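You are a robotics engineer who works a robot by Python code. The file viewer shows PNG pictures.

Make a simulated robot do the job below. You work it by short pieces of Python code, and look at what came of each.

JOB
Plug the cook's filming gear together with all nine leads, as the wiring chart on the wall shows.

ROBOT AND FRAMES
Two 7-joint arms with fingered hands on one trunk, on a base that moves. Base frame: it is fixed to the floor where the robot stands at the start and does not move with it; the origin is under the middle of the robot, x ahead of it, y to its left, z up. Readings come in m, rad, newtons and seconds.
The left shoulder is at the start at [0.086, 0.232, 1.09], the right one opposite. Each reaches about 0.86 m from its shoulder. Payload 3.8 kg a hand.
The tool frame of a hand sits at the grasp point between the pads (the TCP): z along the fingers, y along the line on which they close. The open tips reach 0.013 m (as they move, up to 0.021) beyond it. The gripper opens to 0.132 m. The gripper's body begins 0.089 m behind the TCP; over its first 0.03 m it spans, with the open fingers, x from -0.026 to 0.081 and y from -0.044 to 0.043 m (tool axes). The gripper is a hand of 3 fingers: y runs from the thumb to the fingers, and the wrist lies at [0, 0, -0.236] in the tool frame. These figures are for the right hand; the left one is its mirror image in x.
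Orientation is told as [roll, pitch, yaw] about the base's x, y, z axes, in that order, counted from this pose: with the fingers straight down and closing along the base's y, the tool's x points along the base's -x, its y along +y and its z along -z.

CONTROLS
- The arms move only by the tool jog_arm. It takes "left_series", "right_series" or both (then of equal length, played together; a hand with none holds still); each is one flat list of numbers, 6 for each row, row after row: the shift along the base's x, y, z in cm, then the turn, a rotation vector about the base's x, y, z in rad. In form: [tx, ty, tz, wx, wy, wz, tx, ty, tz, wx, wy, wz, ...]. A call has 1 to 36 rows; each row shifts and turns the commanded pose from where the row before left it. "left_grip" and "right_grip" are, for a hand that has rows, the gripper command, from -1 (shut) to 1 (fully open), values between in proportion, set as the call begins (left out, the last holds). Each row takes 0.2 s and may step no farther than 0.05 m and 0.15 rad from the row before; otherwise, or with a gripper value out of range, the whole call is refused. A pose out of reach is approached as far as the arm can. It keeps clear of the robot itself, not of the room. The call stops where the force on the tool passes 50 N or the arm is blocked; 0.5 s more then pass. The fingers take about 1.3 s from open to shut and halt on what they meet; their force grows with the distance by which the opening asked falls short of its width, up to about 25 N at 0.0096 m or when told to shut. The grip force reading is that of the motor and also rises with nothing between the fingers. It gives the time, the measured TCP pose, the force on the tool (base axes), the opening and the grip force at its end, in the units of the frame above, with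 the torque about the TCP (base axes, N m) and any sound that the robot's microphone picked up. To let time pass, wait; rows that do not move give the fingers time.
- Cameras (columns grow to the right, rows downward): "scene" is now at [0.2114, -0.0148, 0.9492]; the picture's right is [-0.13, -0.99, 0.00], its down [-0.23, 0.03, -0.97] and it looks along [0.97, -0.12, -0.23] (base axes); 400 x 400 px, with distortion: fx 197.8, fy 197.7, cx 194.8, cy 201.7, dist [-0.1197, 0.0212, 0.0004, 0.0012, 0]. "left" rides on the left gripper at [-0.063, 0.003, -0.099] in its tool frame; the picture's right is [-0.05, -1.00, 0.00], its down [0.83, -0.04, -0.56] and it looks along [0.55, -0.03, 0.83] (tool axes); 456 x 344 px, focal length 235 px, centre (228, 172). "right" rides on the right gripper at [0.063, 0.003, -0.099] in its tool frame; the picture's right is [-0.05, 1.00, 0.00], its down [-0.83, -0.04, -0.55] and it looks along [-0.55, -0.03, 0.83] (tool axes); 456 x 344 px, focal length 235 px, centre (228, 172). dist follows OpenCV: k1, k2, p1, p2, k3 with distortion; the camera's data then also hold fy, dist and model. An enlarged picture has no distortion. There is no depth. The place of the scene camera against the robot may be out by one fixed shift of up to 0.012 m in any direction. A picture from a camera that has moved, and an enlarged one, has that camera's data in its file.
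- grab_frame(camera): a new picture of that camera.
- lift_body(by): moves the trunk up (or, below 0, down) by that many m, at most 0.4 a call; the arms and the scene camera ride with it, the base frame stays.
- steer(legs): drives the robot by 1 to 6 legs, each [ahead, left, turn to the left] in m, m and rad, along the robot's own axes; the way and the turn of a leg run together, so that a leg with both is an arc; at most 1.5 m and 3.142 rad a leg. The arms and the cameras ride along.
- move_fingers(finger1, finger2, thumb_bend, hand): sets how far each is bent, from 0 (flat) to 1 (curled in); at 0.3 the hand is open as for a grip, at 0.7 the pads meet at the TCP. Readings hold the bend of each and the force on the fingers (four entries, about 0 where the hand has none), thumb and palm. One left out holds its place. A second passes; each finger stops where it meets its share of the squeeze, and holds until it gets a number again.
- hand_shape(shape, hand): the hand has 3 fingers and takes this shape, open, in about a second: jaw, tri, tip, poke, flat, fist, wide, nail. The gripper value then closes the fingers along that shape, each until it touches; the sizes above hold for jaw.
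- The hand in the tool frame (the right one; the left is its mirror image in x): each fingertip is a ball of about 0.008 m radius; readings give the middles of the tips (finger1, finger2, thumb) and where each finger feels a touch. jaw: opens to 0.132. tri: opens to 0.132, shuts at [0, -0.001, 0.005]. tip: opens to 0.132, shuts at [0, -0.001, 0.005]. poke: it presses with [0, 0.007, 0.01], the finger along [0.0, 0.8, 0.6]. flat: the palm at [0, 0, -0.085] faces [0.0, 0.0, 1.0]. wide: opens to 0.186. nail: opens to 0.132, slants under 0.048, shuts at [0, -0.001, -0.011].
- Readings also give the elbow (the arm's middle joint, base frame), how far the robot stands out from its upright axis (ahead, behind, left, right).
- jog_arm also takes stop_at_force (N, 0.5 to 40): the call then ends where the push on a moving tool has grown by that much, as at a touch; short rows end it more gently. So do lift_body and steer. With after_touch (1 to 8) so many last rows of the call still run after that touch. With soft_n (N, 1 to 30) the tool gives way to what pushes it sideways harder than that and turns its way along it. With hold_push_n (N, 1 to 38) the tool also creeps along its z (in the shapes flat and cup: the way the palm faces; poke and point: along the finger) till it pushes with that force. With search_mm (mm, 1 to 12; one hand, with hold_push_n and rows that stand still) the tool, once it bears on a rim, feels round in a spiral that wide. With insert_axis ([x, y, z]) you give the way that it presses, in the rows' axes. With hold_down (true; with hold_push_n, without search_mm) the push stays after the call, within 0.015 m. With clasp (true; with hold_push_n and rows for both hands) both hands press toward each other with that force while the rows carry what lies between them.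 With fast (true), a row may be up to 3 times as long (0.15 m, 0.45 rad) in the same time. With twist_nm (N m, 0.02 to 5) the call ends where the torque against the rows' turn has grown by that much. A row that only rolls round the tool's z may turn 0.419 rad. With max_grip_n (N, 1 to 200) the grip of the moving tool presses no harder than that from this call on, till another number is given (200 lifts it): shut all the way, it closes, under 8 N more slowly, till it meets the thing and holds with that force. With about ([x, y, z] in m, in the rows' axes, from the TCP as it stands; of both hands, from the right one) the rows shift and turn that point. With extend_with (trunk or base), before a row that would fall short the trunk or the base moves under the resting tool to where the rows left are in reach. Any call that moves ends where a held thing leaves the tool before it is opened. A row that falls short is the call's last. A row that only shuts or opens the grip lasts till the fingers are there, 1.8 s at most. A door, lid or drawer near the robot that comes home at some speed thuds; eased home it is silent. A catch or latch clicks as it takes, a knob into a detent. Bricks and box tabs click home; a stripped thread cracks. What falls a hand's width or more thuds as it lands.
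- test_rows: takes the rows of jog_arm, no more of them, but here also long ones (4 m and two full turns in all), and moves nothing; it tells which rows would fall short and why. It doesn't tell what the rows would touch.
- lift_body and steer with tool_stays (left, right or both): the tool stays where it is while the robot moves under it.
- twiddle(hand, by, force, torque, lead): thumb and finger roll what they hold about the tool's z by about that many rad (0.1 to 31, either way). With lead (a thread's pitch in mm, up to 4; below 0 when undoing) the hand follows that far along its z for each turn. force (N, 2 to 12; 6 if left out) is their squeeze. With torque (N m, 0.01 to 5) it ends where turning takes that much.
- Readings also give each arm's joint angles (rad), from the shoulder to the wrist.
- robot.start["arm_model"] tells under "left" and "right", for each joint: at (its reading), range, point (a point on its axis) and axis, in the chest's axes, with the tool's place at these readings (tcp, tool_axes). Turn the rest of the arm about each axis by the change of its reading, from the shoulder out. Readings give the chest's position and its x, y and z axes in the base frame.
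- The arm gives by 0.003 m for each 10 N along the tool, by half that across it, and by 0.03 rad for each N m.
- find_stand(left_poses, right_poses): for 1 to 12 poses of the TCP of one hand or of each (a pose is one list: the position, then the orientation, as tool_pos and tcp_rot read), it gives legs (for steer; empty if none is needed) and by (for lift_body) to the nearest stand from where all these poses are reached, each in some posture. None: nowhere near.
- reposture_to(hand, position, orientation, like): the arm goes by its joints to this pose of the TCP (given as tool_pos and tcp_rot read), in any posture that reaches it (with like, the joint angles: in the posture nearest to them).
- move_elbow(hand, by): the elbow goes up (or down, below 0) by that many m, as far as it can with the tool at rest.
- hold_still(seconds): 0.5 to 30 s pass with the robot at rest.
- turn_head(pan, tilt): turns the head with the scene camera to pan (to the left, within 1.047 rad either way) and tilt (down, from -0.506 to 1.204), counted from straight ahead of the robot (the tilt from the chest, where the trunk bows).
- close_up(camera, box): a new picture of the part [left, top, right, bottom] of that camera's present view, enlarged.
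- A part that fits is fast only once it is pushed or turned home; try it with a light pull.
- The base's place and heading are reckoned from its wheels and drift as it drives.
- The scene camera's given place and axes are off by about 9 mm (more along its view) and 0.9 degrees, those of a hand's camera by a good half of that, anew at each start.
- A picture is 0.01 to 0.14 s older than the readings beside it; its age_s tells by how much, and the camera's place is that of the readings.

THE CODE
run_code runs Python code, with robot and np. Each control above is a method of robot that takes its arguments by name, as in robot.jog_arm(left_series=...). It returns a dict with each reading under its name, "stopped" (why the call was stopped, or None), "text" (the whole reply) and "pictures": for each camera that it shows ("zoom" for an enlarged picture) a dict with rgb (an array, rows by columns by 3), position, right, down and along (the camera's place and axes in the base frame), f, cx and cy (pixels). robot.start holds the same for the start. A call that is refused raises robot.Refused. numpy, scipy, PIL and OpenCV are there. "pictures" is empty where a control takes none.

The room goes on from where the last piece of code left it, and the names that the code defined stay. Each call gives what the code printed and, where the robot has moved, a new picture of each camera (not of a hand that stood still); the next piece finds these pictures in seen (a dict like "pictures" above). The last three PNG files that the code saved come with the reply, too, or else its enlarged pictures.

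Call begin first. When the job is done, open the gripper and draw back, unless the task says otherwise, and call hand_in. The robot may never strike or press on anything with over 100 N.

Request:
begin()

```text
The code runs in /workdir/runs/start0.
time_s: 0.0
left_tool_pos: [0.4721, 0.0494, 1.1409]
left_tcp_rot: [0.0, 0.0, -0.001]
left_force: [0.1, -0.4, -0.2]
left_moment: [-0.04, 0.0, 0.01]
left_finger_gap: 0.1319
left_gripper_force: 0.0
left_shape: jaw
left_bend: [0.3, 0.3, 0.3]
left_finger forces: [0.0, 0.1, 0.1, 0.0, 0.0, 0.0]
left_fingertips: [[-0.0116, 0.074, 0.0052], [0.0119, 0.0738, 0.0058], [-0.0003, -0.0748, 0.0038]]
left_joint angles: [2.429, 0.817, -1.107, 1.388, -1.155, 2.011, -0.309]
left_elbow: [0.3659, 0.2953, 1.2421]
right_tool_pos: [0.3466, -0.3342, 1.231]
right_tcp_rot: [-0.001, -0.003, -0.002]
right_force: [-0.2, 0.3, 0.2]
right_moment: [-0.03, -0.03, 0.01]
right_finger_gap: 0.1319
right_gripper_force: 0.1
right_shape: jaw
right_bend: [0.3, 0.3, 0.3]
right_finger forces: [0.0, 0.0, 0.1, 0.0, 0.0, 0.0]
right_fingertips: [[0.0116, 0.0737, 0.0048], [-0.0115, 0.0732, 0.0051], [0.0001, -0.0753, 0.0035]]
right_joint angles: [0.576, 2.482, 0.442, 1.477, -0.635, 2.005, 2.033]
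right_elbow: [0.1067, -0.4332, 1.3182]
trunk travel left (down, up): [-0.375, 0.107]
robot x, y, heading: [-0.001, 0.0013, -0.003]
stands out: [0.559, 0.28, 0.367, 0.513]
chest position: [0.0406, 0.0005, 1.0744]
chest axes: [[0.8929, 0.0, -0.4503], [0.0, 1.0, 0.0], [0.4503, 0.0, 0.8929]]
head pan, tilt: [-0.127, 0.232]
at 0 s; pictures: scene, right, left
```

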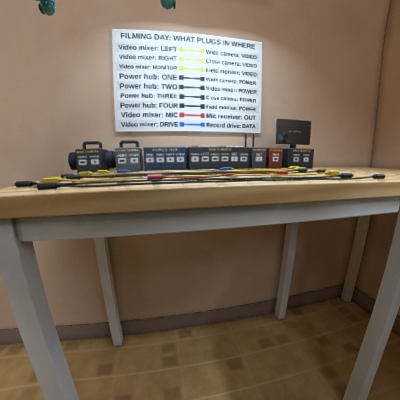

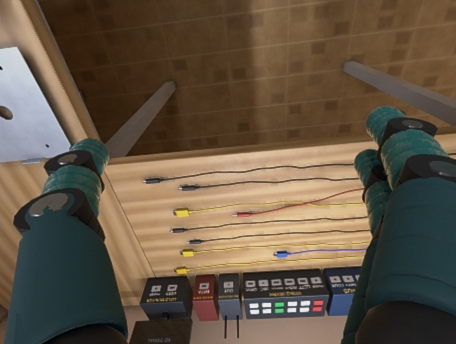

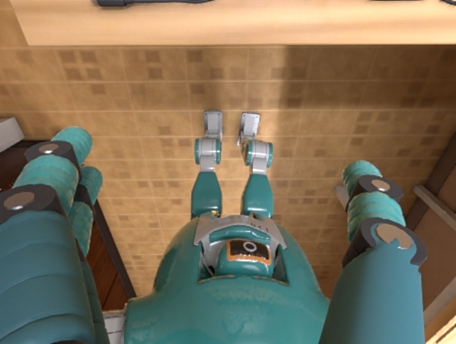

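```python
from PIL import Image
import cv2, json
def show(im, name, scale=1):
    a = np.asarray(im)
    if scale!=1: a = cv2.resize(a,None,fx=scale,fy=scale,interpolation=cv2.INTER_CUBIC)
    Image.fromarray(a).save(name)
for k,v in robot.start.items():
    if k=='pictures':
        for c,p in v.items():
            print(c,{a:b for a,b in p.items() if a!='rgb'})
    elif k!='text': print(k,v)
r=robot.close_up(camera='scene',box=[105,20,270,140])
show(r['pictures']['zoom']['rgb'],'a.png')
print({a:b for a,b in r['pictures']['zoom'].items() if a!='rgb'}, r['pictures']['zoom']['rgb'].shape)
r=robot.close_up(camera='scene',box=[60,110,200,200])
show(r['pictures']['zoom']['rgb'],'b.png')
r=robot.close_up(camera='scene',box=[180,110,320,200])
show(r['pictures']['zoom']['rgb'],'c.png')
```

```text
stopped None
time_s 0.0
left_tool_pos [0.4721, 0.0494, 1.1409]
left_tcp_rot [0.0, 0.0, -0.001]
left_force [0.1, -0.4, -0.2]
left_moment [-0.04, 0.0, 0.01]
left_finger_gap 0.1319
left_gripper_force 0.0
left_shape jaw
left_bend [0.3, 0.3, 0.3]
left_finger forces [0.0, 0.1, 0.1, 0.0, 0.0, 0.0]
left_fingertips [[-0.0116, 0.074, 0.0052], [0.0119, 0.0738, 0.0058], [-0.0003, -0.0748, 0.0038]]
left_joint angles [2.429, 0.817, -1.107, 1.388, -1.155, 2.011, -0.309]
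left_elbow [0.3659, 0.2953, 1.2421]
right_tool_pos [0.3466, -0.3342, 1.231]
right_tcp_rot [-0.001, -0.003, -0.002]
right_force [-0.2, 0.3, 0.2]
right_moment [-0.03, -0.03, 0.01]
right_finger_gap 0.1319
right_gripper_force 0.1
right_shape jaw
right_bend [0.3, 0.3, 0.3]
right_finger forces [0.0, 0.0, 0.1, 0.0, 0.0, 0.0]
right_fingertips [[0.0116, 0.0737, 0.0048], [-0.0115, 0.0732, 0.0051], [0.0001, -0.0753, 0.0035]]
right_joint angles [0.576, 2.482, 0.442, 1.477, -0.635, 2.005, 2.033]
right_elbow [0.1067, -0.4332, 1.3182]
trunk travel left (down, up) [-0.375, 0.107]
robot x, y, heading [-0.001, 0.0013, -0.003]
stands out [0.559, 0.28, 0.367, 0.513]
chest position [0.0406, 0.0005, 1.0744]
chest axes [[0.8929, 0.0, -0.4503], [0.0, 1.0, 0.0], [0.4503, 0.0, 0.8929]]
head pan, tilt [-0.127, 0.232]
scene {'position': array([ 0.2114, -0.0148,  0.9492]), 'right': array([-0.1267, -0.9919,  0.    ]), 'down': array([-0.2281,  0.0291, -0.9732]), 'along': array([ 0.9654, -0.1233, -0.23  ]), 'f': 197.8, 'cx': 194.8, 'cy': 201.7, 'fy': 197.7, 'dist': array([-0.1197,  0.0212,  0.0004,  0.0012,  0.    ]), 'model': 'radial', 'age_s': 0.028}
right {'position': array([ 0.2842, -0.3307,  1.3309]), 'right': array([5.230e-02, 9.986e-01, 4.000e-04]), 'down': array([ 0.8298, -0.0437,  0.5563]), 'along': array([ 0.5556, -0.0287, -0.831 ]), 'f': 234.8, 'cx': 228.0, 'cy': 172.0, 'age_s': 0.034}
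left {'position': array([0.5336, 0.0539, 1.241 ]), 'right': array([ 5.030e-02, -9.987e-01, -1.000e-04]), 'down': array([-0.8296, -0.0418,  0.5569]), 'along': array([-0.5561, -0.0279, -0.8306]), 'f': 234.8, 'cx': 228.0, 'cy': 172.0, 'age_s': 0.036}
arm_model {'left': {'at': [2.42915, 0.81629, -1.10654, 1.38823, -1.15611, 2.00992, -0.30823], 'range': [[-1.15192, 2.96706], [-0.40143, 2.56563], [-2.56563, 2.56563], [0.03491, 2.51327], [-2.86234, 2.86234], [-2.00713, 2.00713], [-3.00197, 3.00197]], 'point': [[0.02, 0.1739, 0.0], [0.0333, 0.2323, 0.0342], [0.0883, 0.2591, 0.1092], [0.2151, 0.2942, 0.2949], [0.237, 0.2251, 0.3634], [0.2479, 0.0506, 0.4653], [0.2727, 0.0506, 0.4162]], 'axis': [[0.0, -0.9553, -0.2955], [-0.7568, -0.1932, 0.6244], [-0.5684, -0.2772, -0.7747], [0.8212, -0.2486, -0.5136], [-0.0538, 0.8623, -0.5035], [0.8508, 0.3035, 0.429], [-0.4502, 0.0001, 0.8929]], 'slides': [False, False, False, False, False, False, False], 'tcp': [0.3543, 0.0506, 0.2542], 'tool_axes': [[-0.8929, -0.0002, -0.4502], [-0.0001, 1.0, -0.0002], [0.4502, -0.0001, -0.8929]]}, 'right': {'at': [0.57613, 2.48133, 0.44139, 1.4762, -0.63478, 2.00451, 2.03296], 'range': [[-1.15192, 2.96706], [-0.40143, 2.56563], [-2.56563, 2.56563], [0.03491, 2.51327], [-2.86234, 2.86234], [-2.00713, 2.00713], [-3.00197, 3.00197]], 'point': [[0.02, -0.1739, 0.0], [0.0311, -0.2419, 0.0031], [0.0009, -0.3039, 0.071], [-0.0528, -0.4347, 0.2493], [-0.0126, -0.4165, 0.3387], [0.0958, -0.3348, 0.4889], [0.1206, -0.3348, 0.4398]], 'axis': [[0.0, -0.9553, 0.2955], [-0.8385, -0.161, -0.5205], [-0.3123, -0.6407, 0.7014], [-0.7618, 0.61, 0.218], [0.5355, 0.4037, 0.7419], [-0.3972, 0.8955, -0.2006], [0.4513, 0.0003, -0.8924]], 'slides': [False, False, False, False, False, False, False], 'tcp': [0.2024, -0.3347, 0.278],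 'tool_axes': [[-0.8924, 0.001, -0.4513], [0.0008, 1.0, 0.0007], [0.4513, 0.0003, -0.8924]]}}
{'position': array([ 0.2114, -0.0148,  0.9492]), 'right': array([-0.1267, -0.9919,  0.    ]), 'down': array([-0.2281,  0.0291, -0.9732]), 'along': array([ 0.9654, -0.1233, -0.23  ]), 'f': 420.6, 'cx': 219.3, 'cy': 487.8, 'age_s': 0.028} (400, 400, 3)
at 0 s; pictures: a.png, b.png, c.png
```

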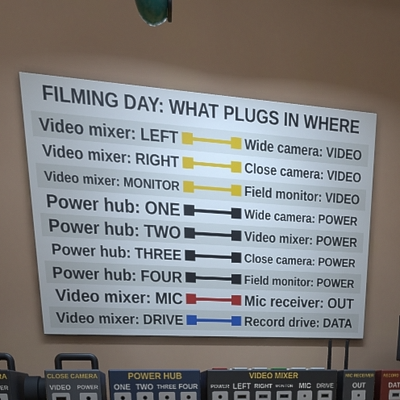

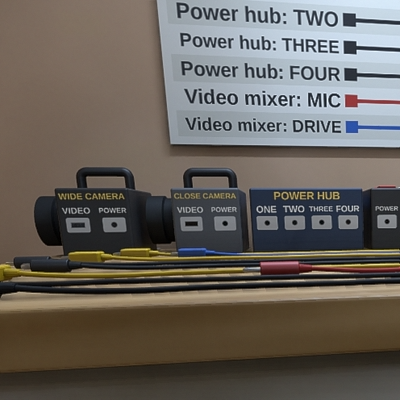

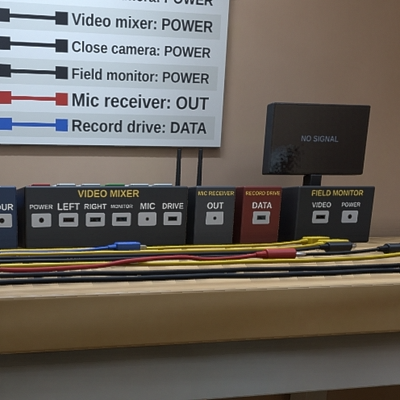

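```python
from scipy.spatial.transform import Rotation as Rot
R0=np.diag([-1.,1.,-1.])
def rpy2R(rpy): return Rot.from_euler('xyz',rpy).as_matrix()@R0
def R2rpy(R): return Rot.from_matrix(R@R0).as_euler('xyz')
def ray(p,u,v):
    f=p['f']; fy=p.get('fy',f)
    if 'dist' in p and p['dist'] is not None:
        K=np.array([[f,0,p['cx']],[0,fy,p['cy']],[0,0,1.]])
        x,y=cv2.undistortPoints(np.array([[[u,v]]],float),K,np.array(p['dist'],float))[0,0]
    else: x,y=(u-p['cx'])/f,(v-p['cy'])/fy
    d=np.array(p['along'])+x*np.array(p['right'])+y*np.array(p['down'])
    return np.array(p['position']),d/np.linalg.norm(d)
def onz(p,u,v,z):
    o,d=ray(p,u,v); return o+d*(z-o[2])/d[2]
def onx(p,u,v,x):
    o,d=ray(p,u,v); return o+d*(x-o[0])/d[0]
def proj(p,P):
    q=np.asarray(P,float)-p['position']
    X=np.array([q@p['right'],q@p['down'],q@p['along']])
    f=p['f']; fy=p.get('fy',f)
    if 'dist' in p and p['dist'] is not None:
        K=np.array([[f,0,p['cx']],[0,fy,p['cy']],[0,0,1.]])
        return cv2.projectPoints(X[None],np.zeros(3),np.zeros(3),K,np.array(p['dist'],float))[0][0,0]
    return np.array([p['cx']+f*X[0]/X[2],p['cy']+fy*X[1]/X[2]])
def tri(obs):
    A=np.zeros((3,3));b=np.zeros(3)
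    for p,u,v in obs:
        o,d=ray(p,u,v);M=np.eye(3)-np.outer(d,d);A+=M;b+=M@o
    P=np.linalg.solve(A,b)
    return P,[float(np.linalg.norm(np.cross(P-ray(p,u,v)[0],ray(p,u,v)[1]))) for p,u,v in obs]
np.set_printoptions(precision=4,suppress=True,linewidth=160)
S0=robot.start['pictures']
r=robot.lift_body(by=0.1)
print(r['text'])
r=robot.turn_head(pan=0,tilt=0.1)
print(r['text'])
```

```text
time_s: 1.8
left_tool_pos: [0.4752, 0.0511, 1.2384]
left_tcp_rot: [0.0, 0.004, 0.001]
left_force: [0.6, -0.6, -0.1]
left_moment: [-0.03, 0.02, 0.05]
left_finger_gap: 0.1319
left_gripper_force: 0.1
left_shape: jaw
left_bend: [0.3, 0.3, 0.3]
left_finger forces: [0.0, 0.0, 0.0, 0.1, 0.0, 0.1]
left_fingertips: [[-0.0116, 0.074, 0.0052], [0.0119, 0.0738, 0.0058], [-0.0003, -0.0748, 0.0038]]
left_joint angles: [2.101, 0.661, -1.094, 1.15, -1.265, 2.007, -0.504]
left_elbow: [0.3177, 0.2701, 1.342]
right_tool_pos: [0.3497, -0.3349, 1.3288]
right_tcp_rot: [-0.003, -0.001, -0.001]
right_force: [0.4, 0.4, 0.2]
right_moment: [-0.01, 0.03, -0.01]
right_finger_gap: 0.1319
right_gripper_force: 0.0
right_shape: jaw
right_bend: [0.3, 0.3, 0.3]
right_finger forces: [0.0, 0.0, 0.0, 0.1, 0.1, 0.1]
right_fingertips: [[0.0116, 0.0737, 0.0048], [-0.0115, 0.0732, 0.0051], [0.0001, -0.0753, 0.0035]]
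right_joint angles: [-0.019, 2.567, 0.569, 1.321, -0.621, 1.911, 1.894]
right_elbow: [0.0844, -0.4057, 1.443]
trunk travel left (down, up): [-0.475, 0.007]
robot x, y, heading: [-0.0009, 0.0013, -0.003]
stands out: [0.562, 0.28, 0.343, 0.481]
chest position: [-0.0087, -0.001, 1.1769]
chest axes: [[0.9865, 0.0001, -0.1639], [-0.0001, 1.0, 0.0], [0.1639, 0.0, 0.9865]]
head pan, tilt: [-0.127, 0.232]
time_s: 2.9
left_tool_pos: [0.4719, 0.0491, 1.241]
left_tcp_rot: [-0.001, -0.001, 0.001]
left_force: [-0.3, -0.1, 0.1]
left_moment: [0.0, -0.05, -0.01]
left_finger_gap: 0.1319
left_gripper_force: 0.0
left_shape: jaw
left_bend: [0.3, 0.3, 0.3]
left_finger forces: [0.0, 0.2, 0.0, 0.1, 0.0, 0.0]
left_fingertips: [[-0.0116, 0.074, 0.0052], [0.0119, 0.0738, 0.0058], [-0.0003, -0.0748, 0.0038]]
left_joint angles: [2.103, 0.663, -1.094, 1.154, -1.265, 2.007, -0.503]
left_elbow: [0.3202, 0.272, 1.3436]
right_tool_pos: [0.3472, -0.334, 1.3303]
right_tcp_rot: [-0.003, -0.003, -0.001]
right_force: [0.2, -0.3, -0.3]
right_moment: [0.02, -0.04, 0.0]
right_finger_gap: 0.1319
right_gripper_force: 0.1
right_shape: jaw
right_bend: [0.3, 0.3, 0.3]
right_finger forces: [0.1, 0.0, 0.0, 0.1, 0.0, 0.0]
right_fingertips: [[0.0116, 0.0737, 0.0048], [-0.0115, 0.0732, 0.0051], [0.0001, -0.0753, 0.0035]]
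right_joint angles: [-0.019, 2.569, 0.569, 1.321, -0.62, 1.911, 1.894]
right_elbow: [0.082, -0.4051, 1.4473]
trunk travel left (down, up): [-0.475, 0.007]
robot x, y, heading: [-0.001, 0.0013, -0.003]
stands out: [0.56, 0.28, 0.344, 0.48]
chest position: [-0.0091, -0.0001, 1.1776]
chest axes: [[0.9868, 0.0, -0.162], [0.0, 1.0, 0.0], [0.162, 0.0, 0.9868]]
head pan, tilt: [-0.002, 0.101]
at 3 s; pictures: scene, right, left
```

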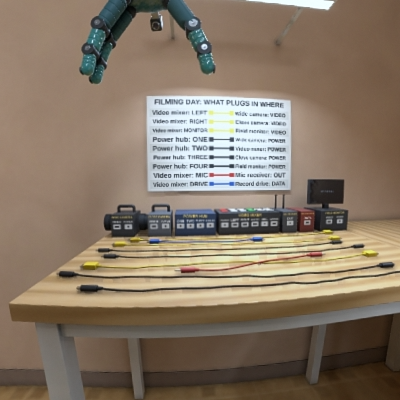

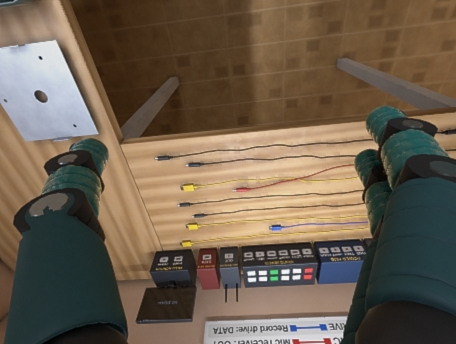

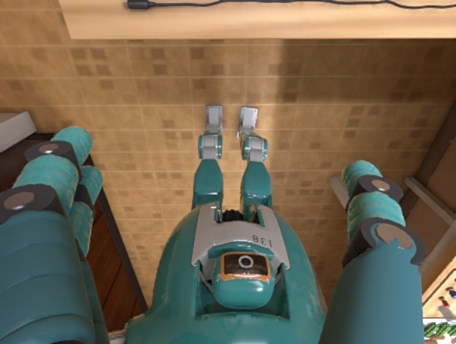

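```python
S1=dict(seen)
print({a:b for a,b in seen['scene'].items() if a!='rgb'})
print({a:b for a,b in seen['right'].items() if a!='rgb'})
def zoom(cam,box,name=None,scale=1):
    r=robot.close_up(camera=cam,box=[int(b) for b in box])
    p=r['pictures']['zoom']
    if name: show(p['rgb'],name,scale)
    return p
z1=zoom('scene',[40,170,220,330],'a.png',2)
z2=zoom('scene',[220,170,400,330],'b.png',2)
z3=zoom('right',[130,130,380,320],'c.png',2)
print(tri([(S0['right'],152,180),(S1['right'],163,157)]))
print(tri([(S0['right'],282,254),(S1['right'],276,228)]))
print(tri([(S0['right'],181,270),(S1['right'],186,243)]))
print(tri([(S1['scene'],387,264),(S1['right'],163,157)]))
print(tri([(S1['scene'],258,239),(S1['right'],276,228)]))
```

```text
{'position': array([ 0.2249, -0.0001,  1.0938]), 'right': array([-0.0014, -1.    ,  0.    ]), 'down': array([-0.1004,  0.0002, -0.995 ]), 'along': array([ 0.9949, -0.0014, -0.1004]), 'f': 197.8, 'cx': 194.8, 'cy': 201.7, 'fy': 197.7, 'dist': array([-0.1197,  0.0212,  0.0004,  0.0012,  0.    ]), 'model': 'radial', 'age_s': 0.036}
{'position': array([ 0.2849, -0.3303,  1.4303]), 'right': array([0.0519, 0.9987, 0.0003]), 'down': array([ 0.8302, -0.0433,  0.5558]), 'along': array([ 0.5551, -0.0285, -0.8313]), 'f': 234.8, 'cx': 228.0, 'cy': 172.0, 'age_s': 0.041}
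(array([ 0.5719, -0.5091,  0.9194]), [0.0008073509205981104, 0.00080735092059817])
(array([ 0.8648, -0.2048,  0.8998]), [9.625845385135885e-05, 9.625845385136835e-05])
(array([ 0.9057, -0.5023,  0.9134]), [0.0004350443753588115, 0.00043504437535854827])
(array([ 0.6209, -0.5041,  0.8856]), [0.03236056030349873, 0.03236056030349864])
(array([ 0.8538, -0.2084,  0.9077]), [0.0021750190581423003, 0.0021750190581423987])
at 3 s; pictures: a.png, b.png, c.png
```

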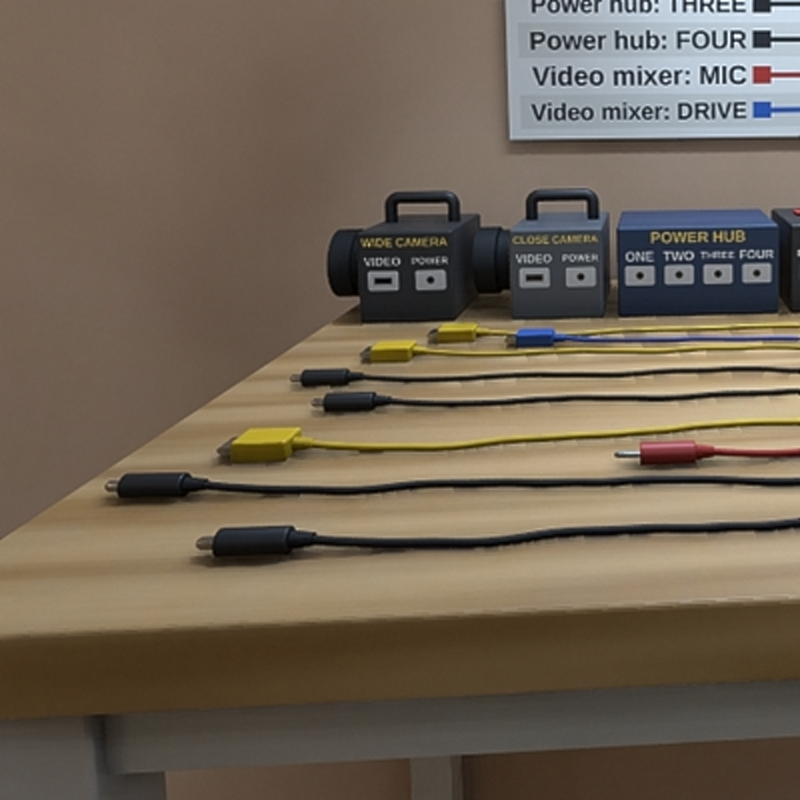

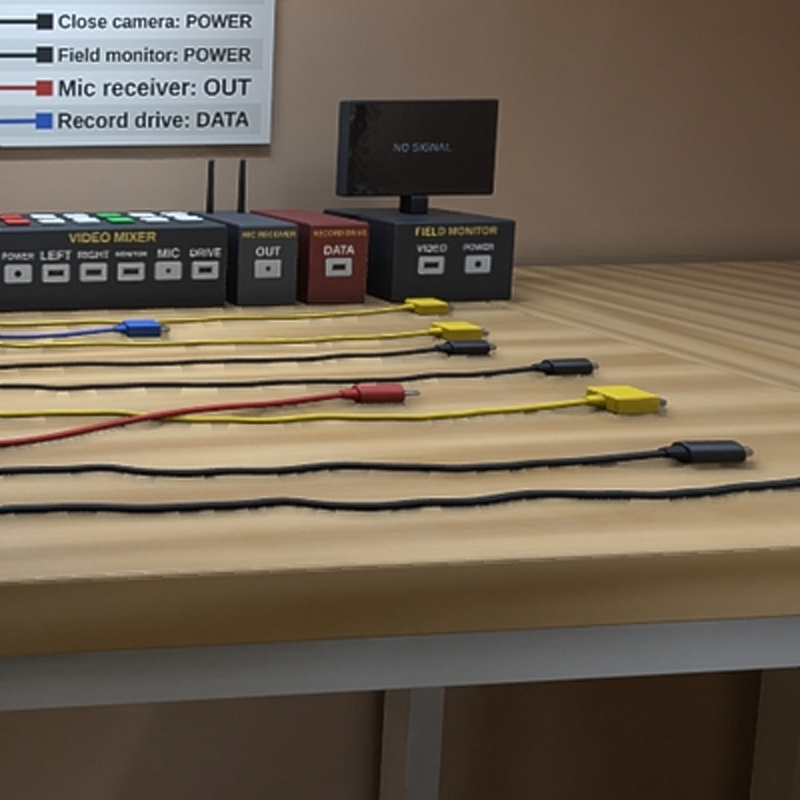

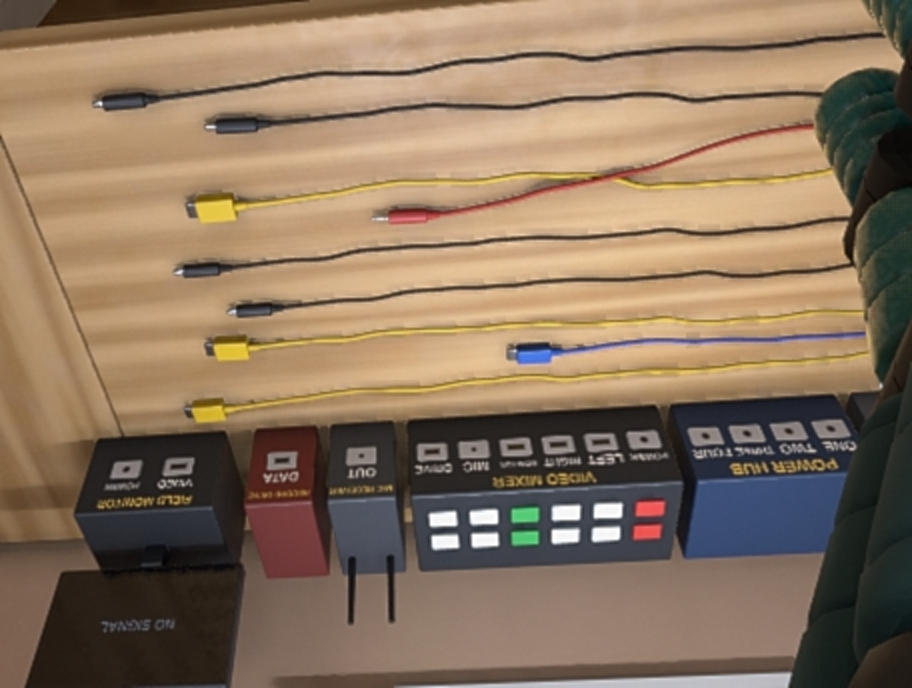

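```python
import time
ST={}
def upd(r):
    for k,v in r.items():
        if k not in('pictures','text'): ST[k]=v
    return r
upd(r)
def pose(h): return np.array(ST[h+'_tool_pos'],float), rpy2R(ST[h+'_tcp_rot'])
def mkrows(p0,Ra,p1,Rb,step=0.04,astep=0.13,nmin=1):
    d=np.asarray(p1)-p0; w=Rot.from_matrix(Rb@Ra.T).as_rotvec()
    n=int(max(nmin,np.ceil(np.linalg.norm(d)/step),np.ceil(np.linalg.norm(w)/astep)))
    return [list(d*100/n)+list(w/n)]*n
def flat(rows): return [float(x) for r_ in rows for x in r_]
def Rh(h,yaw=0,pitch=0,roll=0):
    # 'forward' hand: camera on the robot's side; pitch>0 leans the wrist back toward the camera side
    base=R0 if h=='right' else rpy2R([0,0,np.pi])
    return Rot.from_euler('z',yaw).as_matrix()@Rot.from_euler('y',-pitch).as_matrix()@Rot.from_euler('x',roll).as_matrix()@base
def P6(p,R): return [float(x) for x in list(p)+list(R2rpy(R))]
for h in ['right','left']:
  for pit in [0,0.3,0.6]:
    s=-1 if h=='right' else 1
    ps=[P6([0.92,s*0.2,0.95],Rh(h,0,pit))]
    rr=robot.find_stand(**{h+'_poses':ps}); print(h,pit,rr['text'])
print(robot.test_rows(right_series=flat(mkrows(*pose('right'),[0.5,-0.33,1.15],Rh('right'))))['text'])
```

```text
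right 0 legs: [[0.375, -0.075, 0.0], [0.0, 0.0, 0.262]]
by: 0.0
right 0.3 legs: [[0.375, -0.075, 0.0]]
by: 0.0
right 0.6 legs: [[0.3, 0.0, 0.0]]
by: 0.0
left 0 legs: [[0.3, 0.0, 0.0], [0.0, 0.0, -0.262]]
by: -0.1
left 0.3 legs: [[0.3, 0.0, 0.0]]
by: -0.1
left 0.6 legs: [[0.225, 0.0, 0.0]]
by: -0.1
right hand would fall short: row 6 (row 6: joint 1, 2 at its end (1 is at the shoulder); short by 0.01 m and 0.0 rad; another posture of the arm reaches the last pose; with extend_with the robot looks for a place from which the rows are in reach)
right fingertips at the last pose, as now bent (base frame): [[0.488, -0.256, 1.146], [0.512, -0.256, 1.146], [0.5, -0.405, 1.146]]
at 3 s; pictures: scene
```

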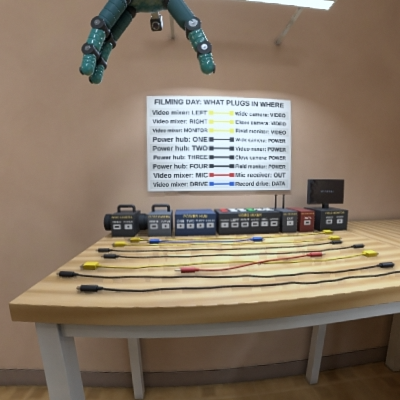

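```python
from scipy.optimize import least_squares
AM=robot.start['arm_model']
def fk_chest(h,q,full=False):
    m=AM[h]; R=np.eye(3); t=np.zeros(3); pts=[];axs=[]
    for i in range(7):
        a=np.array(m['axis'][i]);a=a/np.linalg.norm(a);p=np.array(m['point'][i])
        pts.append(R@p+t);axs.append(R@a)
        Ri=Rot.from_rotvec(a*(q[i]-m['at'][i])).as_matrix()
        t=R@(p-Ri@p)+t;R=R@Ri
    P=R@np.array(m['tcp'])+t; T=R@np.array(m['tool_axes']).T
    return (P,T,np.array(pts),np.array(axs)) if full else (P,T)
def chest(): return np.array(ST['chest position']),np.array(ST['chest axes']).T
def fk(h,q,ch=None):
    c,C=ch or chest();P,T=fk_chest(h,q);return c+C@P,C@T
for h in ['left','right']:
    P,T=fk(h,ST[h+'_joint angles']);print(P,pose(h)[0],Rot.from_matrix(T@pose(h)[1].T).as_rotvec())
def ik(h,P,T,q0,ch=None,w=0.02,qref=None,iters=80):
    c,C=ch or chest();Pc=C.T@(np.asarray(P)-c);Tc=C.T@T
    rg=np.array(AM[h]['range']);lo,hi=rg[:,0]+0.03,rg[:,1]-0.03;mid=(lo+hi)/2 if qref is None else np.array(qref)
    q=np.clip(np.array(q0,float),lo,hi)
    for it in range(iters):
        p,t,pts,axs=fk_chest(h,q,True)
        e=np.r_[Pc-p,0.3*Rot.from_matrix(Tc@t.T).as_rotvec()]
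        J=np.vstack([np.cross(axs,p-pts).T,0.3*axs.T])
        act=np.ones(7,bool)
        for k in range(3):
            Jm=J*act
            Ji=Jm.T@np.linalg.inv(Jm@Jm.T+1e-4*np.eye(6))
            g=(mid-q)/((hi-lo)/2)**2*(0.3 if it<iters-15 else 0)*act
            dq=Ji@e+(np.eye(7)-Ji@Jm)@g
            bad=((q+dq<lo)&(q<=lo+1e-6))|((q+dq>hi)&(q>=hi-1e-6))
            if not bad.any():break
            act&=~bad
        n=np.abs(dq).max()
        if n>0.3:dq*=0.3/n
        q=np.clip(q+dq,lo,hi)
    p,t=fk_chest(h,q)
    err=np.linalg.norm(np.r_[Pc-p,0.3*Rot.from_matrix(Tc@t.T).as_rotvec()])
    return q,err,np.minimum(q-rg[:,0],rg[:,1]-q).min()
rng=np.random.default_rng(0)
def ikall(h,P,T,ch=None,n=10):
    rg=np.array(AM[h]['range']);out=[]
    for i in range(n):
        q,e,m=ik(h,P,T,rng.uniform(rg[:,0],rg[:,1]),ch)
        if e<0.002 and not any(np.abs(q-o[0]).max()<0.4 for o in out): out.append((q,m))
    return sorted(out,key=lambda o:-o[1])
t0=time.time()
c,C=chest()
for h in ['right','left']:
  s=-1 if h=='right' else 1
  for pit in [0,0.4,0.7]:
    for x in [0.5,0.6]:
      o=ikall(h,[x,s*0.2,0.95],Rh(h,0,pit))
      print(h,pit,x,[(np.round(q,2).tolist(),round(m,2)) for q,m in o[:3]])
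print(time.time()-t0)
```

```text
[0.4732 0.05   1.2414] [0.4719 0.0491 1.241 ] [ 0.0018  0.0015 -0.0025]
[ 0.3483 -0.3344  1.3314] [ 0.3472 -0.334   1.3303] [0.0011 0.0003 0.0012]
right 0 0.5 [([1.35, 0.95, -0.97, 1.63, 1.46, -1.7, -0.64], np.float64(0.31)), ([2.19, -0.37, 2.28, 1.63, -1.71, -1.37, -2.34], np.float64(0.03))]
right 0 0.6 [([1.75, 0.78, -1.6, 1.04, -1.3, 1.4, 2.16], np.float64(0.61)), ([1.43, 0.67, -0.86, 1.04, 1.26, -1.75, -0.99], np.float64(0.26)), ([1.85, -0.2, 1.83, 1.04, 1.64, 1.59, 1.09], np.float64(0.2))]
right 0.4 0.5 [([1.21, 1.08, -0.94, 2.03, 1.1, -1.51, -0.41], np.float64(0.49)), ([1.23, 1.09, -0.97, 2.03, -2.03, 1.49, 2.74], np.float64(0.27))]
right 0.4 0.6 [([1.34, 0.93, -1.01, 1.59, 1.13, -1.41, -0.65], np.float64(0.6)), ([2.27, -0.24, 2.54, 1.58, 1.62, 0.88, 0.68], np.float64(0.03))]
right 0.7 0.5 [([0.89, 0.99, -0.7, 2.23, -2.51, 1.57, 2.72], np.float64(0.28)), ([1.07, 1.12, -0.94, 2.24, 0.7, -1.45, -0.26], np.float64(0.27)), ([1.79, 1.22, -1.82, 2.25, -2.4, 1.08, -2.97], np.float64(0.03))]
right 0.7 0.6 [([1.12, 0.95, -0.87, 1.84, 0.72, -1.34, -0.51], np.float64(0.66)), ([0.86, -0.24, 0.4, 1.83, 2.83, 1.67, 1.34], np.float64(0.03))]
left 0 0.5 [([1.58, 1.04, -1.34, 1.64, -1.49, 1.47, 2.5], np.float64(0.5)), ([1.35, 0.95, -0.99, 1.63, 1.47, -1.69, -0.64], np.float64(0.32)), ([2.32, -0.24, 2.54, 1.62, 1.26, 1.19, 0.84], np.float64(0.03))]
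left 0 0.6 [([1.71, 0.78, -1.51, 1.05, -1.36, 1.43, 2.17], np.float64(0.57)), ([1.42, 0.66, -0.83, 1.04, 1.23, -1.76, -1.0], np.float64(0.24)), ([1.77, -0.22, 1.64, 1.04, 1.78, 1.68, 1.1], np.float64(0.19))]
left 0.4 0.5 [([1.22, 1.09, -0.95, 2.03, 1.1, -1.51, -0.41], np.float64(0.49)), ([1.23, 1.09, -0.96, 2.03, -2.03, 1.5, 2.73], np.float64(0.27))]
left 0.4 0.6 [([1.3, 0.91, -0.94, 1.59, 1.09, -1.45, -0.68], np.float64(0.56)), ([1.4, 0.96, -1.11, 1.59, -1.96, 1.35, 2.51], np.float64(0.49)), ([2.13, -0.37, 2.26, 1.59, -1.37, -1.08, -2.44], np.float64(0.03))]
left 0.7 0.5 [([1.09, 1.13, -0.97, 2.24, 0.71, -1.43, -0.24], np.float64(0.27))]
left 0.7 0.6 [([1.15, 0.97, -0.92, 1.85, 0.74, -1.32, -0.48], np.float64(0.67)), ([2.07, 0.98, -2.21, 1.85, -2.23, 0.69, -2.97], np.float64(0.03))]
14.035577058792114
at 3 s; pictures: none, as the robot has not moved
```

```python
QN=np.array([1.34,0.93,-1.0,1.59,1.13,-1.41,-0.65])
def brief(r,hs=('left','right')):
    s='t=%.1f stopped=%s'%(r['time_s'],r['stopped'])
    for h in hs:
        s+='\n %s pos %s rot %s F %s M %s gap %s gf %s q %s'%(h,r[h+'_tool_pos'],r[h+'_tcp_rot'],r[h+'_force'],r[h+'_moment'],r[h+'_finger_gap'],r[h+'_gripper_force'],np.round(r[h+'_joint angles'],2).tolist())
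    print(s)
def repost(h,P,T,q0=QN):
    q,e,m=ik(h,P,T,q0); print('ik',q,e,m)
    r=upd(robot.reposture_to(hand=h,position=[float(x) for x in P],orientation=[float(x) for x in R2rpy(T)],like=[float(x) for x in q]))
    brief(r,[h]);return r
r=repost('right',[0.55,-0.3,1.2],Rh('right',0,0.3))
r=repost('left',[0.55,0.25,1.2],Rh('left',0,0.3))
print(r['text'])
```

```text
ik [ 1.6167  1.109  -0.6594  1.4257  1.4122 -1.9627 -0.9494] 4.300632532951622e-16 0.04446439095565102
t=8.5 stopped=None
 right pos [0.5488, -0.3003, 1.1997] rot [0.001, -0.299, -0.002] F [0.0, -0.5, -0.8] M [0.02, -0.05, 0.03] gap 0.132 gf 0.0 q [1.62, 1.12, -0.69, 1.42, 1.43, -1.94, -0.95]
ik [ 1.6751  1.027  -0.7272  1.4384  1.424  -1.9494 -0.8394] 2.9216144168453494e-16 0.05769124519631563
t=15.3 stopped=None
 left pos [0.5513, 0.2512, 1.2005] rot [0.002, 0.298, 3.138] F [-0.4, 0.1, 0.3] M [0.02, 0.0, 0.01] gap 0.1319 gf 0.0 q [1.68, 1.04, -0.74, 1.44, 1.44, -1.94, -0.84]
time_s: 15.3
left_tool_pos: [0.5513, 0.2512, 1.2005]
left_tcp_rot: [0.002, 0.298, 3.138]
left_force: [-0.4, 0.1, 0.3]
left_moment: [0.02, 0.0, 0.01]
left_finger_gap: 0.1319
left_gripper_force: 0.0
left_shape: jaw
left_bend: [0.3, 0.3, 0.3]
left_finger forces: [0.0, 0.0, 0.0, 0.0, 0.0, 0.1]
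left_fingertips: [[-0.0116, 0.074, 0.0052], [0.0119, 0.0738, 0.0058], [-0.0003, -0.0748, 0.0038]]
left_joint angles: [1.684, 1.038, -0.745, 1.44, 1.44, -1.939, -0.843]
left_elbow: [0.2923, 0.4127, 1.2611]
right_tool_pos: [0.5499, -0.3004, 1.2003]
right_tcp_rot: [0.002, -0.301, -0.005]
right_force: [-0.7, 0.0, -0.3]
right_moment: [0.01, 0.0, 0.01]
right_finger_gap: 0.132
right_gripper_force: 0.1
right_shape: jaw
right_bend: [0.3, 0.3, 0.3]
right_finger forces: [0.1, 0.0, 0.0, 0.1, 0.0, 0.1]
right_fingertips: [[0.0116, 0.0737, 0.0048], [-0.0115, 0.0732, 0.0051], [0.0001, -0.0753, 0.0035]]
right_joint angles: [1.627, 1.115, -0.688, 1.421, 1.424, -1.944, -0.946]
right_elbow: [0.2784, -0.4373, 1.2543]
trunk travel left (down, up): [-0.475, 0.007]
robot x, y, heading: [-0.001, 0.0013, -0.003]
stands out: [0.573, 0.28, 0.492, 0.515]
chest position: [-0.0117, 0.0014, 1.1783]
chest axes: [[0.9875, 0.0, -0.1577], [0.0, 1.0, 0.0001], [0.1577, -0.0001, 0.9875]]
head pan, tilt: [-0.002, 0.101]
at 15 s; pictures: scene, right, left
```

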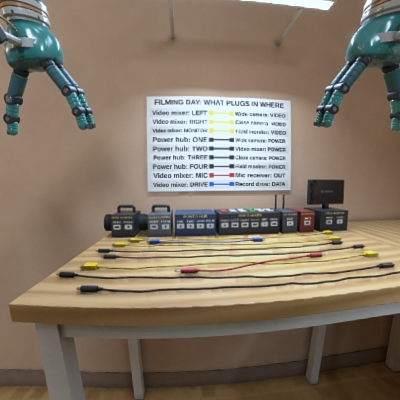

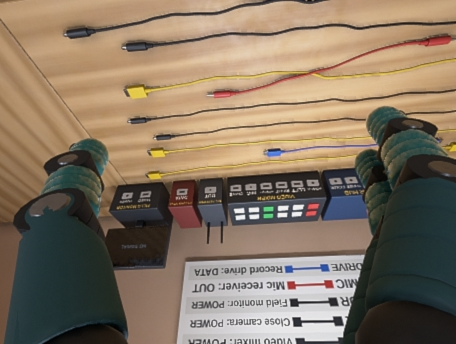

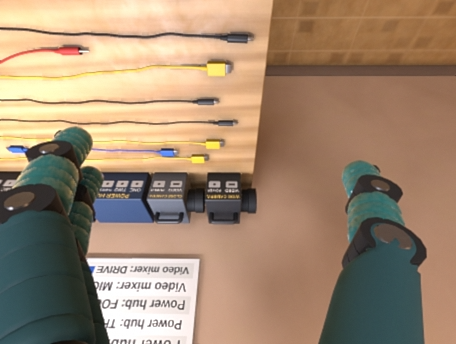

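```python
def projN(p,P):
    q=P-p['position']
    X=np.stack([q@p['right'],q@p['down'],q@p['along']],-1)
    x=X[...,0]/X[...,2];y=X[...,1]/X[...,2]
    if p.get('dist') is not None:
        k1,k2,p1,p2,k3=p['dist'];r2=x*x+y*y;g=1+k1*r2+k2*r2**2+k3*r2**3
        x,y=x*g+2*p1*x*y+p2*(r2+2*x*x),y*g+p1*(r2+2*y*y)+2*p2*x*y
    u=p['cx']+p['f']*x;v=p['cy']+p.get('fy',p['f'])*y
    u[X[...,2]<=0.01]=-1e3
    return u,v
def ortho(p,z,xr,yr,ppm,grid=0.05,name=None):
    # picture up = +x, picture left = +y
    xs=np.arange(xr[1],xr[0],-1/ppm);ys=np.arange(yr[1],yr[0],-1/ppm)
    X,Y=np.meshgrid(xs,ys,indexing='ij');P=np.stack([X,Y,np.full_like(X,z)],-1)
    u,v=projN(p,P)
    im=cv2.remap(np.ascontiguousarray(p['rgb']),u.astype(np.float32),v.astype(np.float32),cv2.INTER_CUBIC)
    if grid:
        ov=im.copy()
        for x in np.arange(np.ceil(xr[0]/grid)*grid,xr[1],grid):
            r_=int(round((xr[1]-x)*ppm));cv2.line(ov,(0,r_),(im.shape[1],r_),(0,255,255),1)
        for y in np.arange(np.ceil(yr[0]/grid)*grid,yr[1],grid):
            c_=int(round((yr[1]-y)*ppm));cv2.line(ov,(c_,0),(c_,im.shape[0]),(0,255,255),1)
        im=cv2.addWeighted(im,0.7,ov,0.3,0)
        for x in np.arange(np.ceil(xr[0]/grid)*grid,xr[1],grid):
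            cv2.putText(im,'%.2f'%x,(0,int(round((xr[1]-x)*ppm))),0,0.4,(255,255,255),1)
        for y in np.arange(np.ceil(yr[0]/grid)*grid,yr[1],grid):
            cv2.putText(im,'%.2f'%y,(int(round((yr[1]-y)*ppm)),10),0,0.35,(255,255,255),1)
    if name: show(im,name)
    return im
S2=dict(seen)
ortho(S2['scene'],0.9,[0.45,1.15],[-0.65,0.45],1000,name='a.png')
ortho(S2['right'],0.9,[0.45,1.15],[-0.65,0.45],1000,name='b.png')
ortho(S2['left'],0.9,[0.45,1.15],[-0.65,0.45],1000,name='c.png')
print(tri([(S2['right'],274,153),(S2['left'],16,149)]))
print(tri([(S2['right'],438,41),(S2['left'],68,51)]))
```

```text
(array([ 0.8489, -0.2076,  0.9166]), [0.0018651257558141077, 0.0018651257558138963])
(array([0.6273, 0.0096, 0.9173]), [0.002866470116865451, 0.0028664701168652613])
at 15 s; pictures: a.png, b.png, c.png
```

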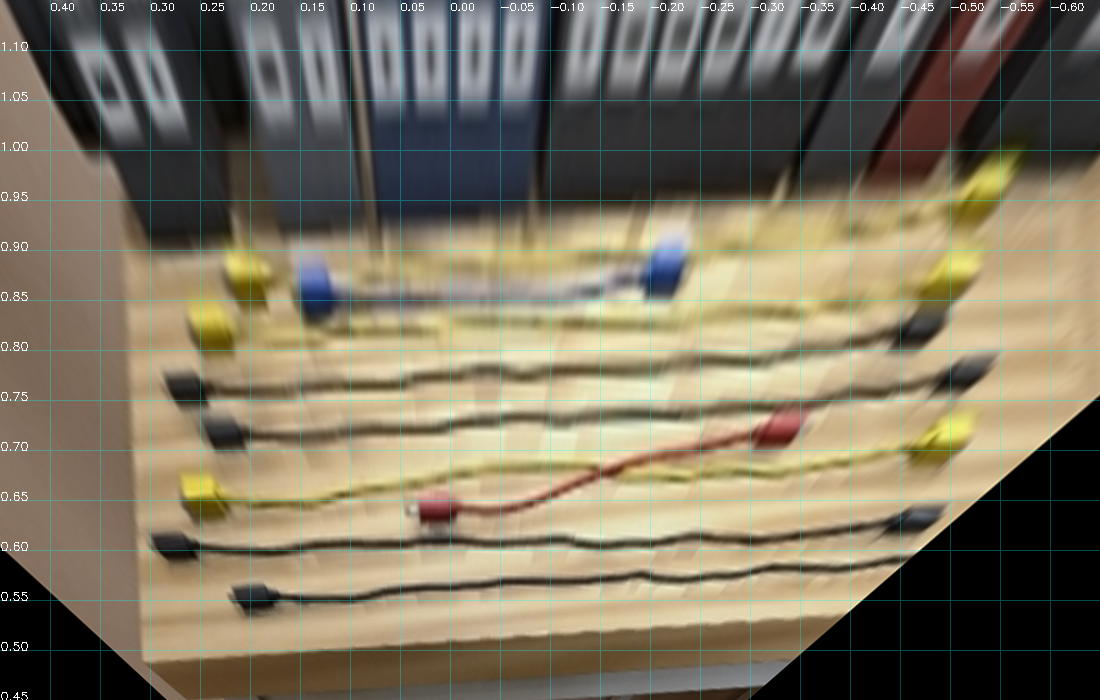

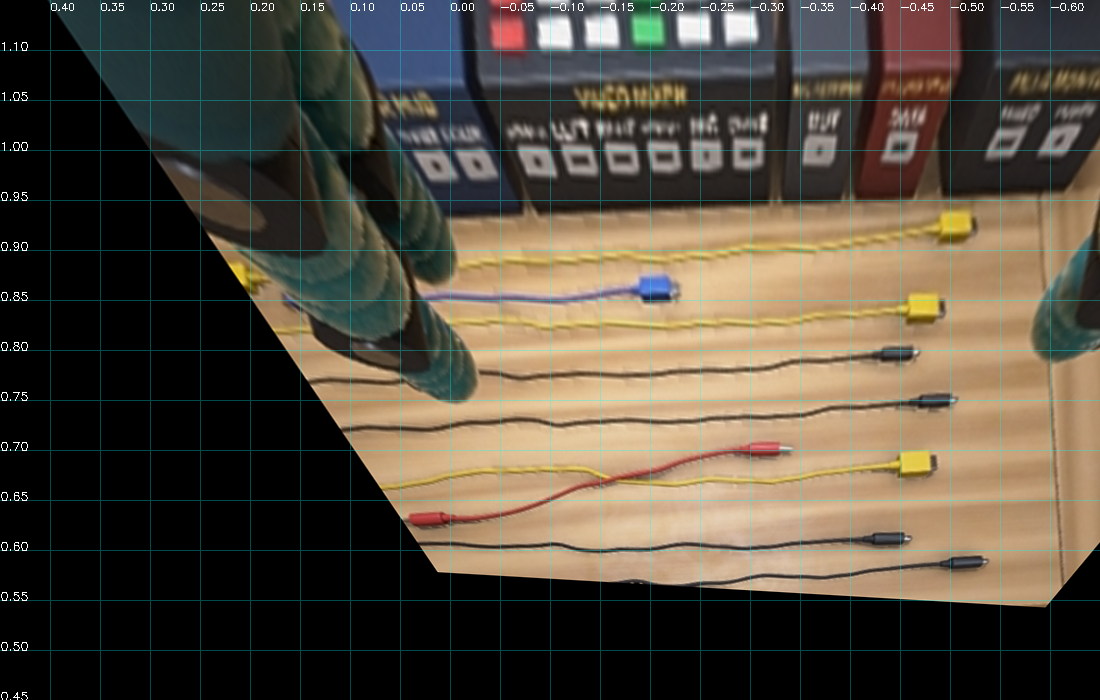

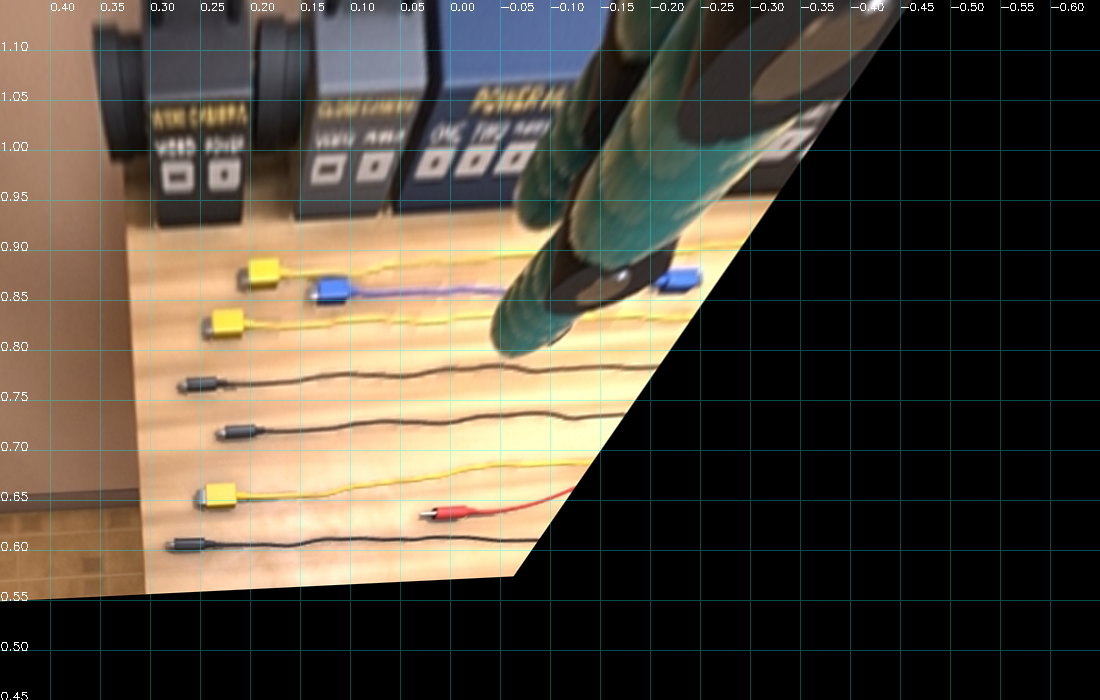

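```python
def flip(p): return np.ascontiguousarray(p['rgb'][::-1,::-1])
r=upd(robot.steer(legs=[[0.0,-0.12,0.0],[0.0,0.0,0.05],[0.25,0,0]]))
brief(r);print(r['robot x, y, heading'],r['stands out'])
```

```text
t=19.5 stopped=None
 left pos [0.7798, 0.1706, 1.2014] rot [0.0, 0.302, -3.092] F [-0.3, -1.6, 0.8] M [0.02, -0.03, -0.02] gap 0.1319 gf 0.0 q [1.68, 1.04, -0.74, 1.44, 1.44, -1.94, -0.84]
 right pos [0.8094, -0.3787, 1.2006] rot [0.002, -0.302, 0.046] F [0.0, 0.3, 0.0] M [-0.01, 0.0, 0.0] gap 0.132 gf 0.1 q [1.63, 1.12, -0.69, 1.42, 1.42, -1.94, -0.95]
[0.2454, -0.1033, 0.047] [0.573, 0.28, 0.493, 0.515]
at 19 s; pictures: scene, right, left
```

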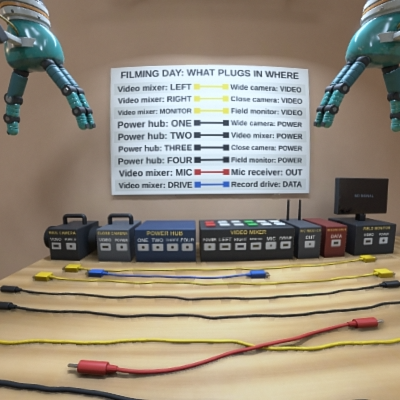

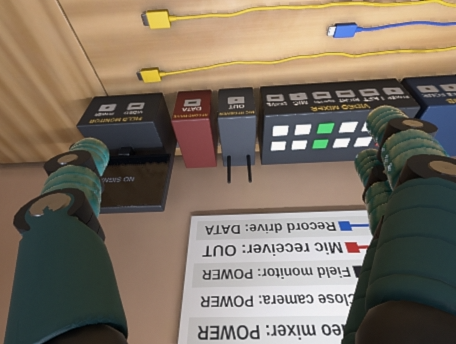

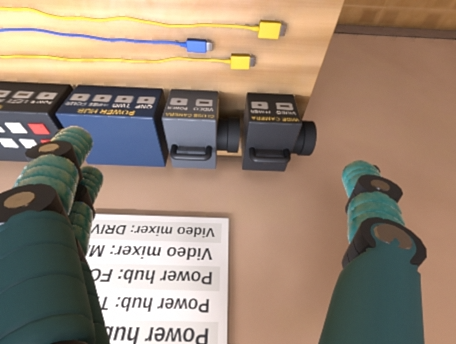

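```python
zs=[zoom('scene',b) for b in ([40,205,140,275],[125,205,225,275],[195,205,295,275],[295,195,395,265])]
ims=[cv2.resize(z['rgb'],None,fx=1.5,fy=1.5,interpolation=cv2.INTER_CUBIC) for z in zs]
show(np.vstack([np.hstack(ims[:2]),np.hstack(ims[2:])]),'a.png')
zoom('scene',[105,55,315,200],'b.png',2)
print(zs[0]['rgb'].shape)
```

```text
(400, 400, 3)
at 19 s; pictures: a.png, b.png
```

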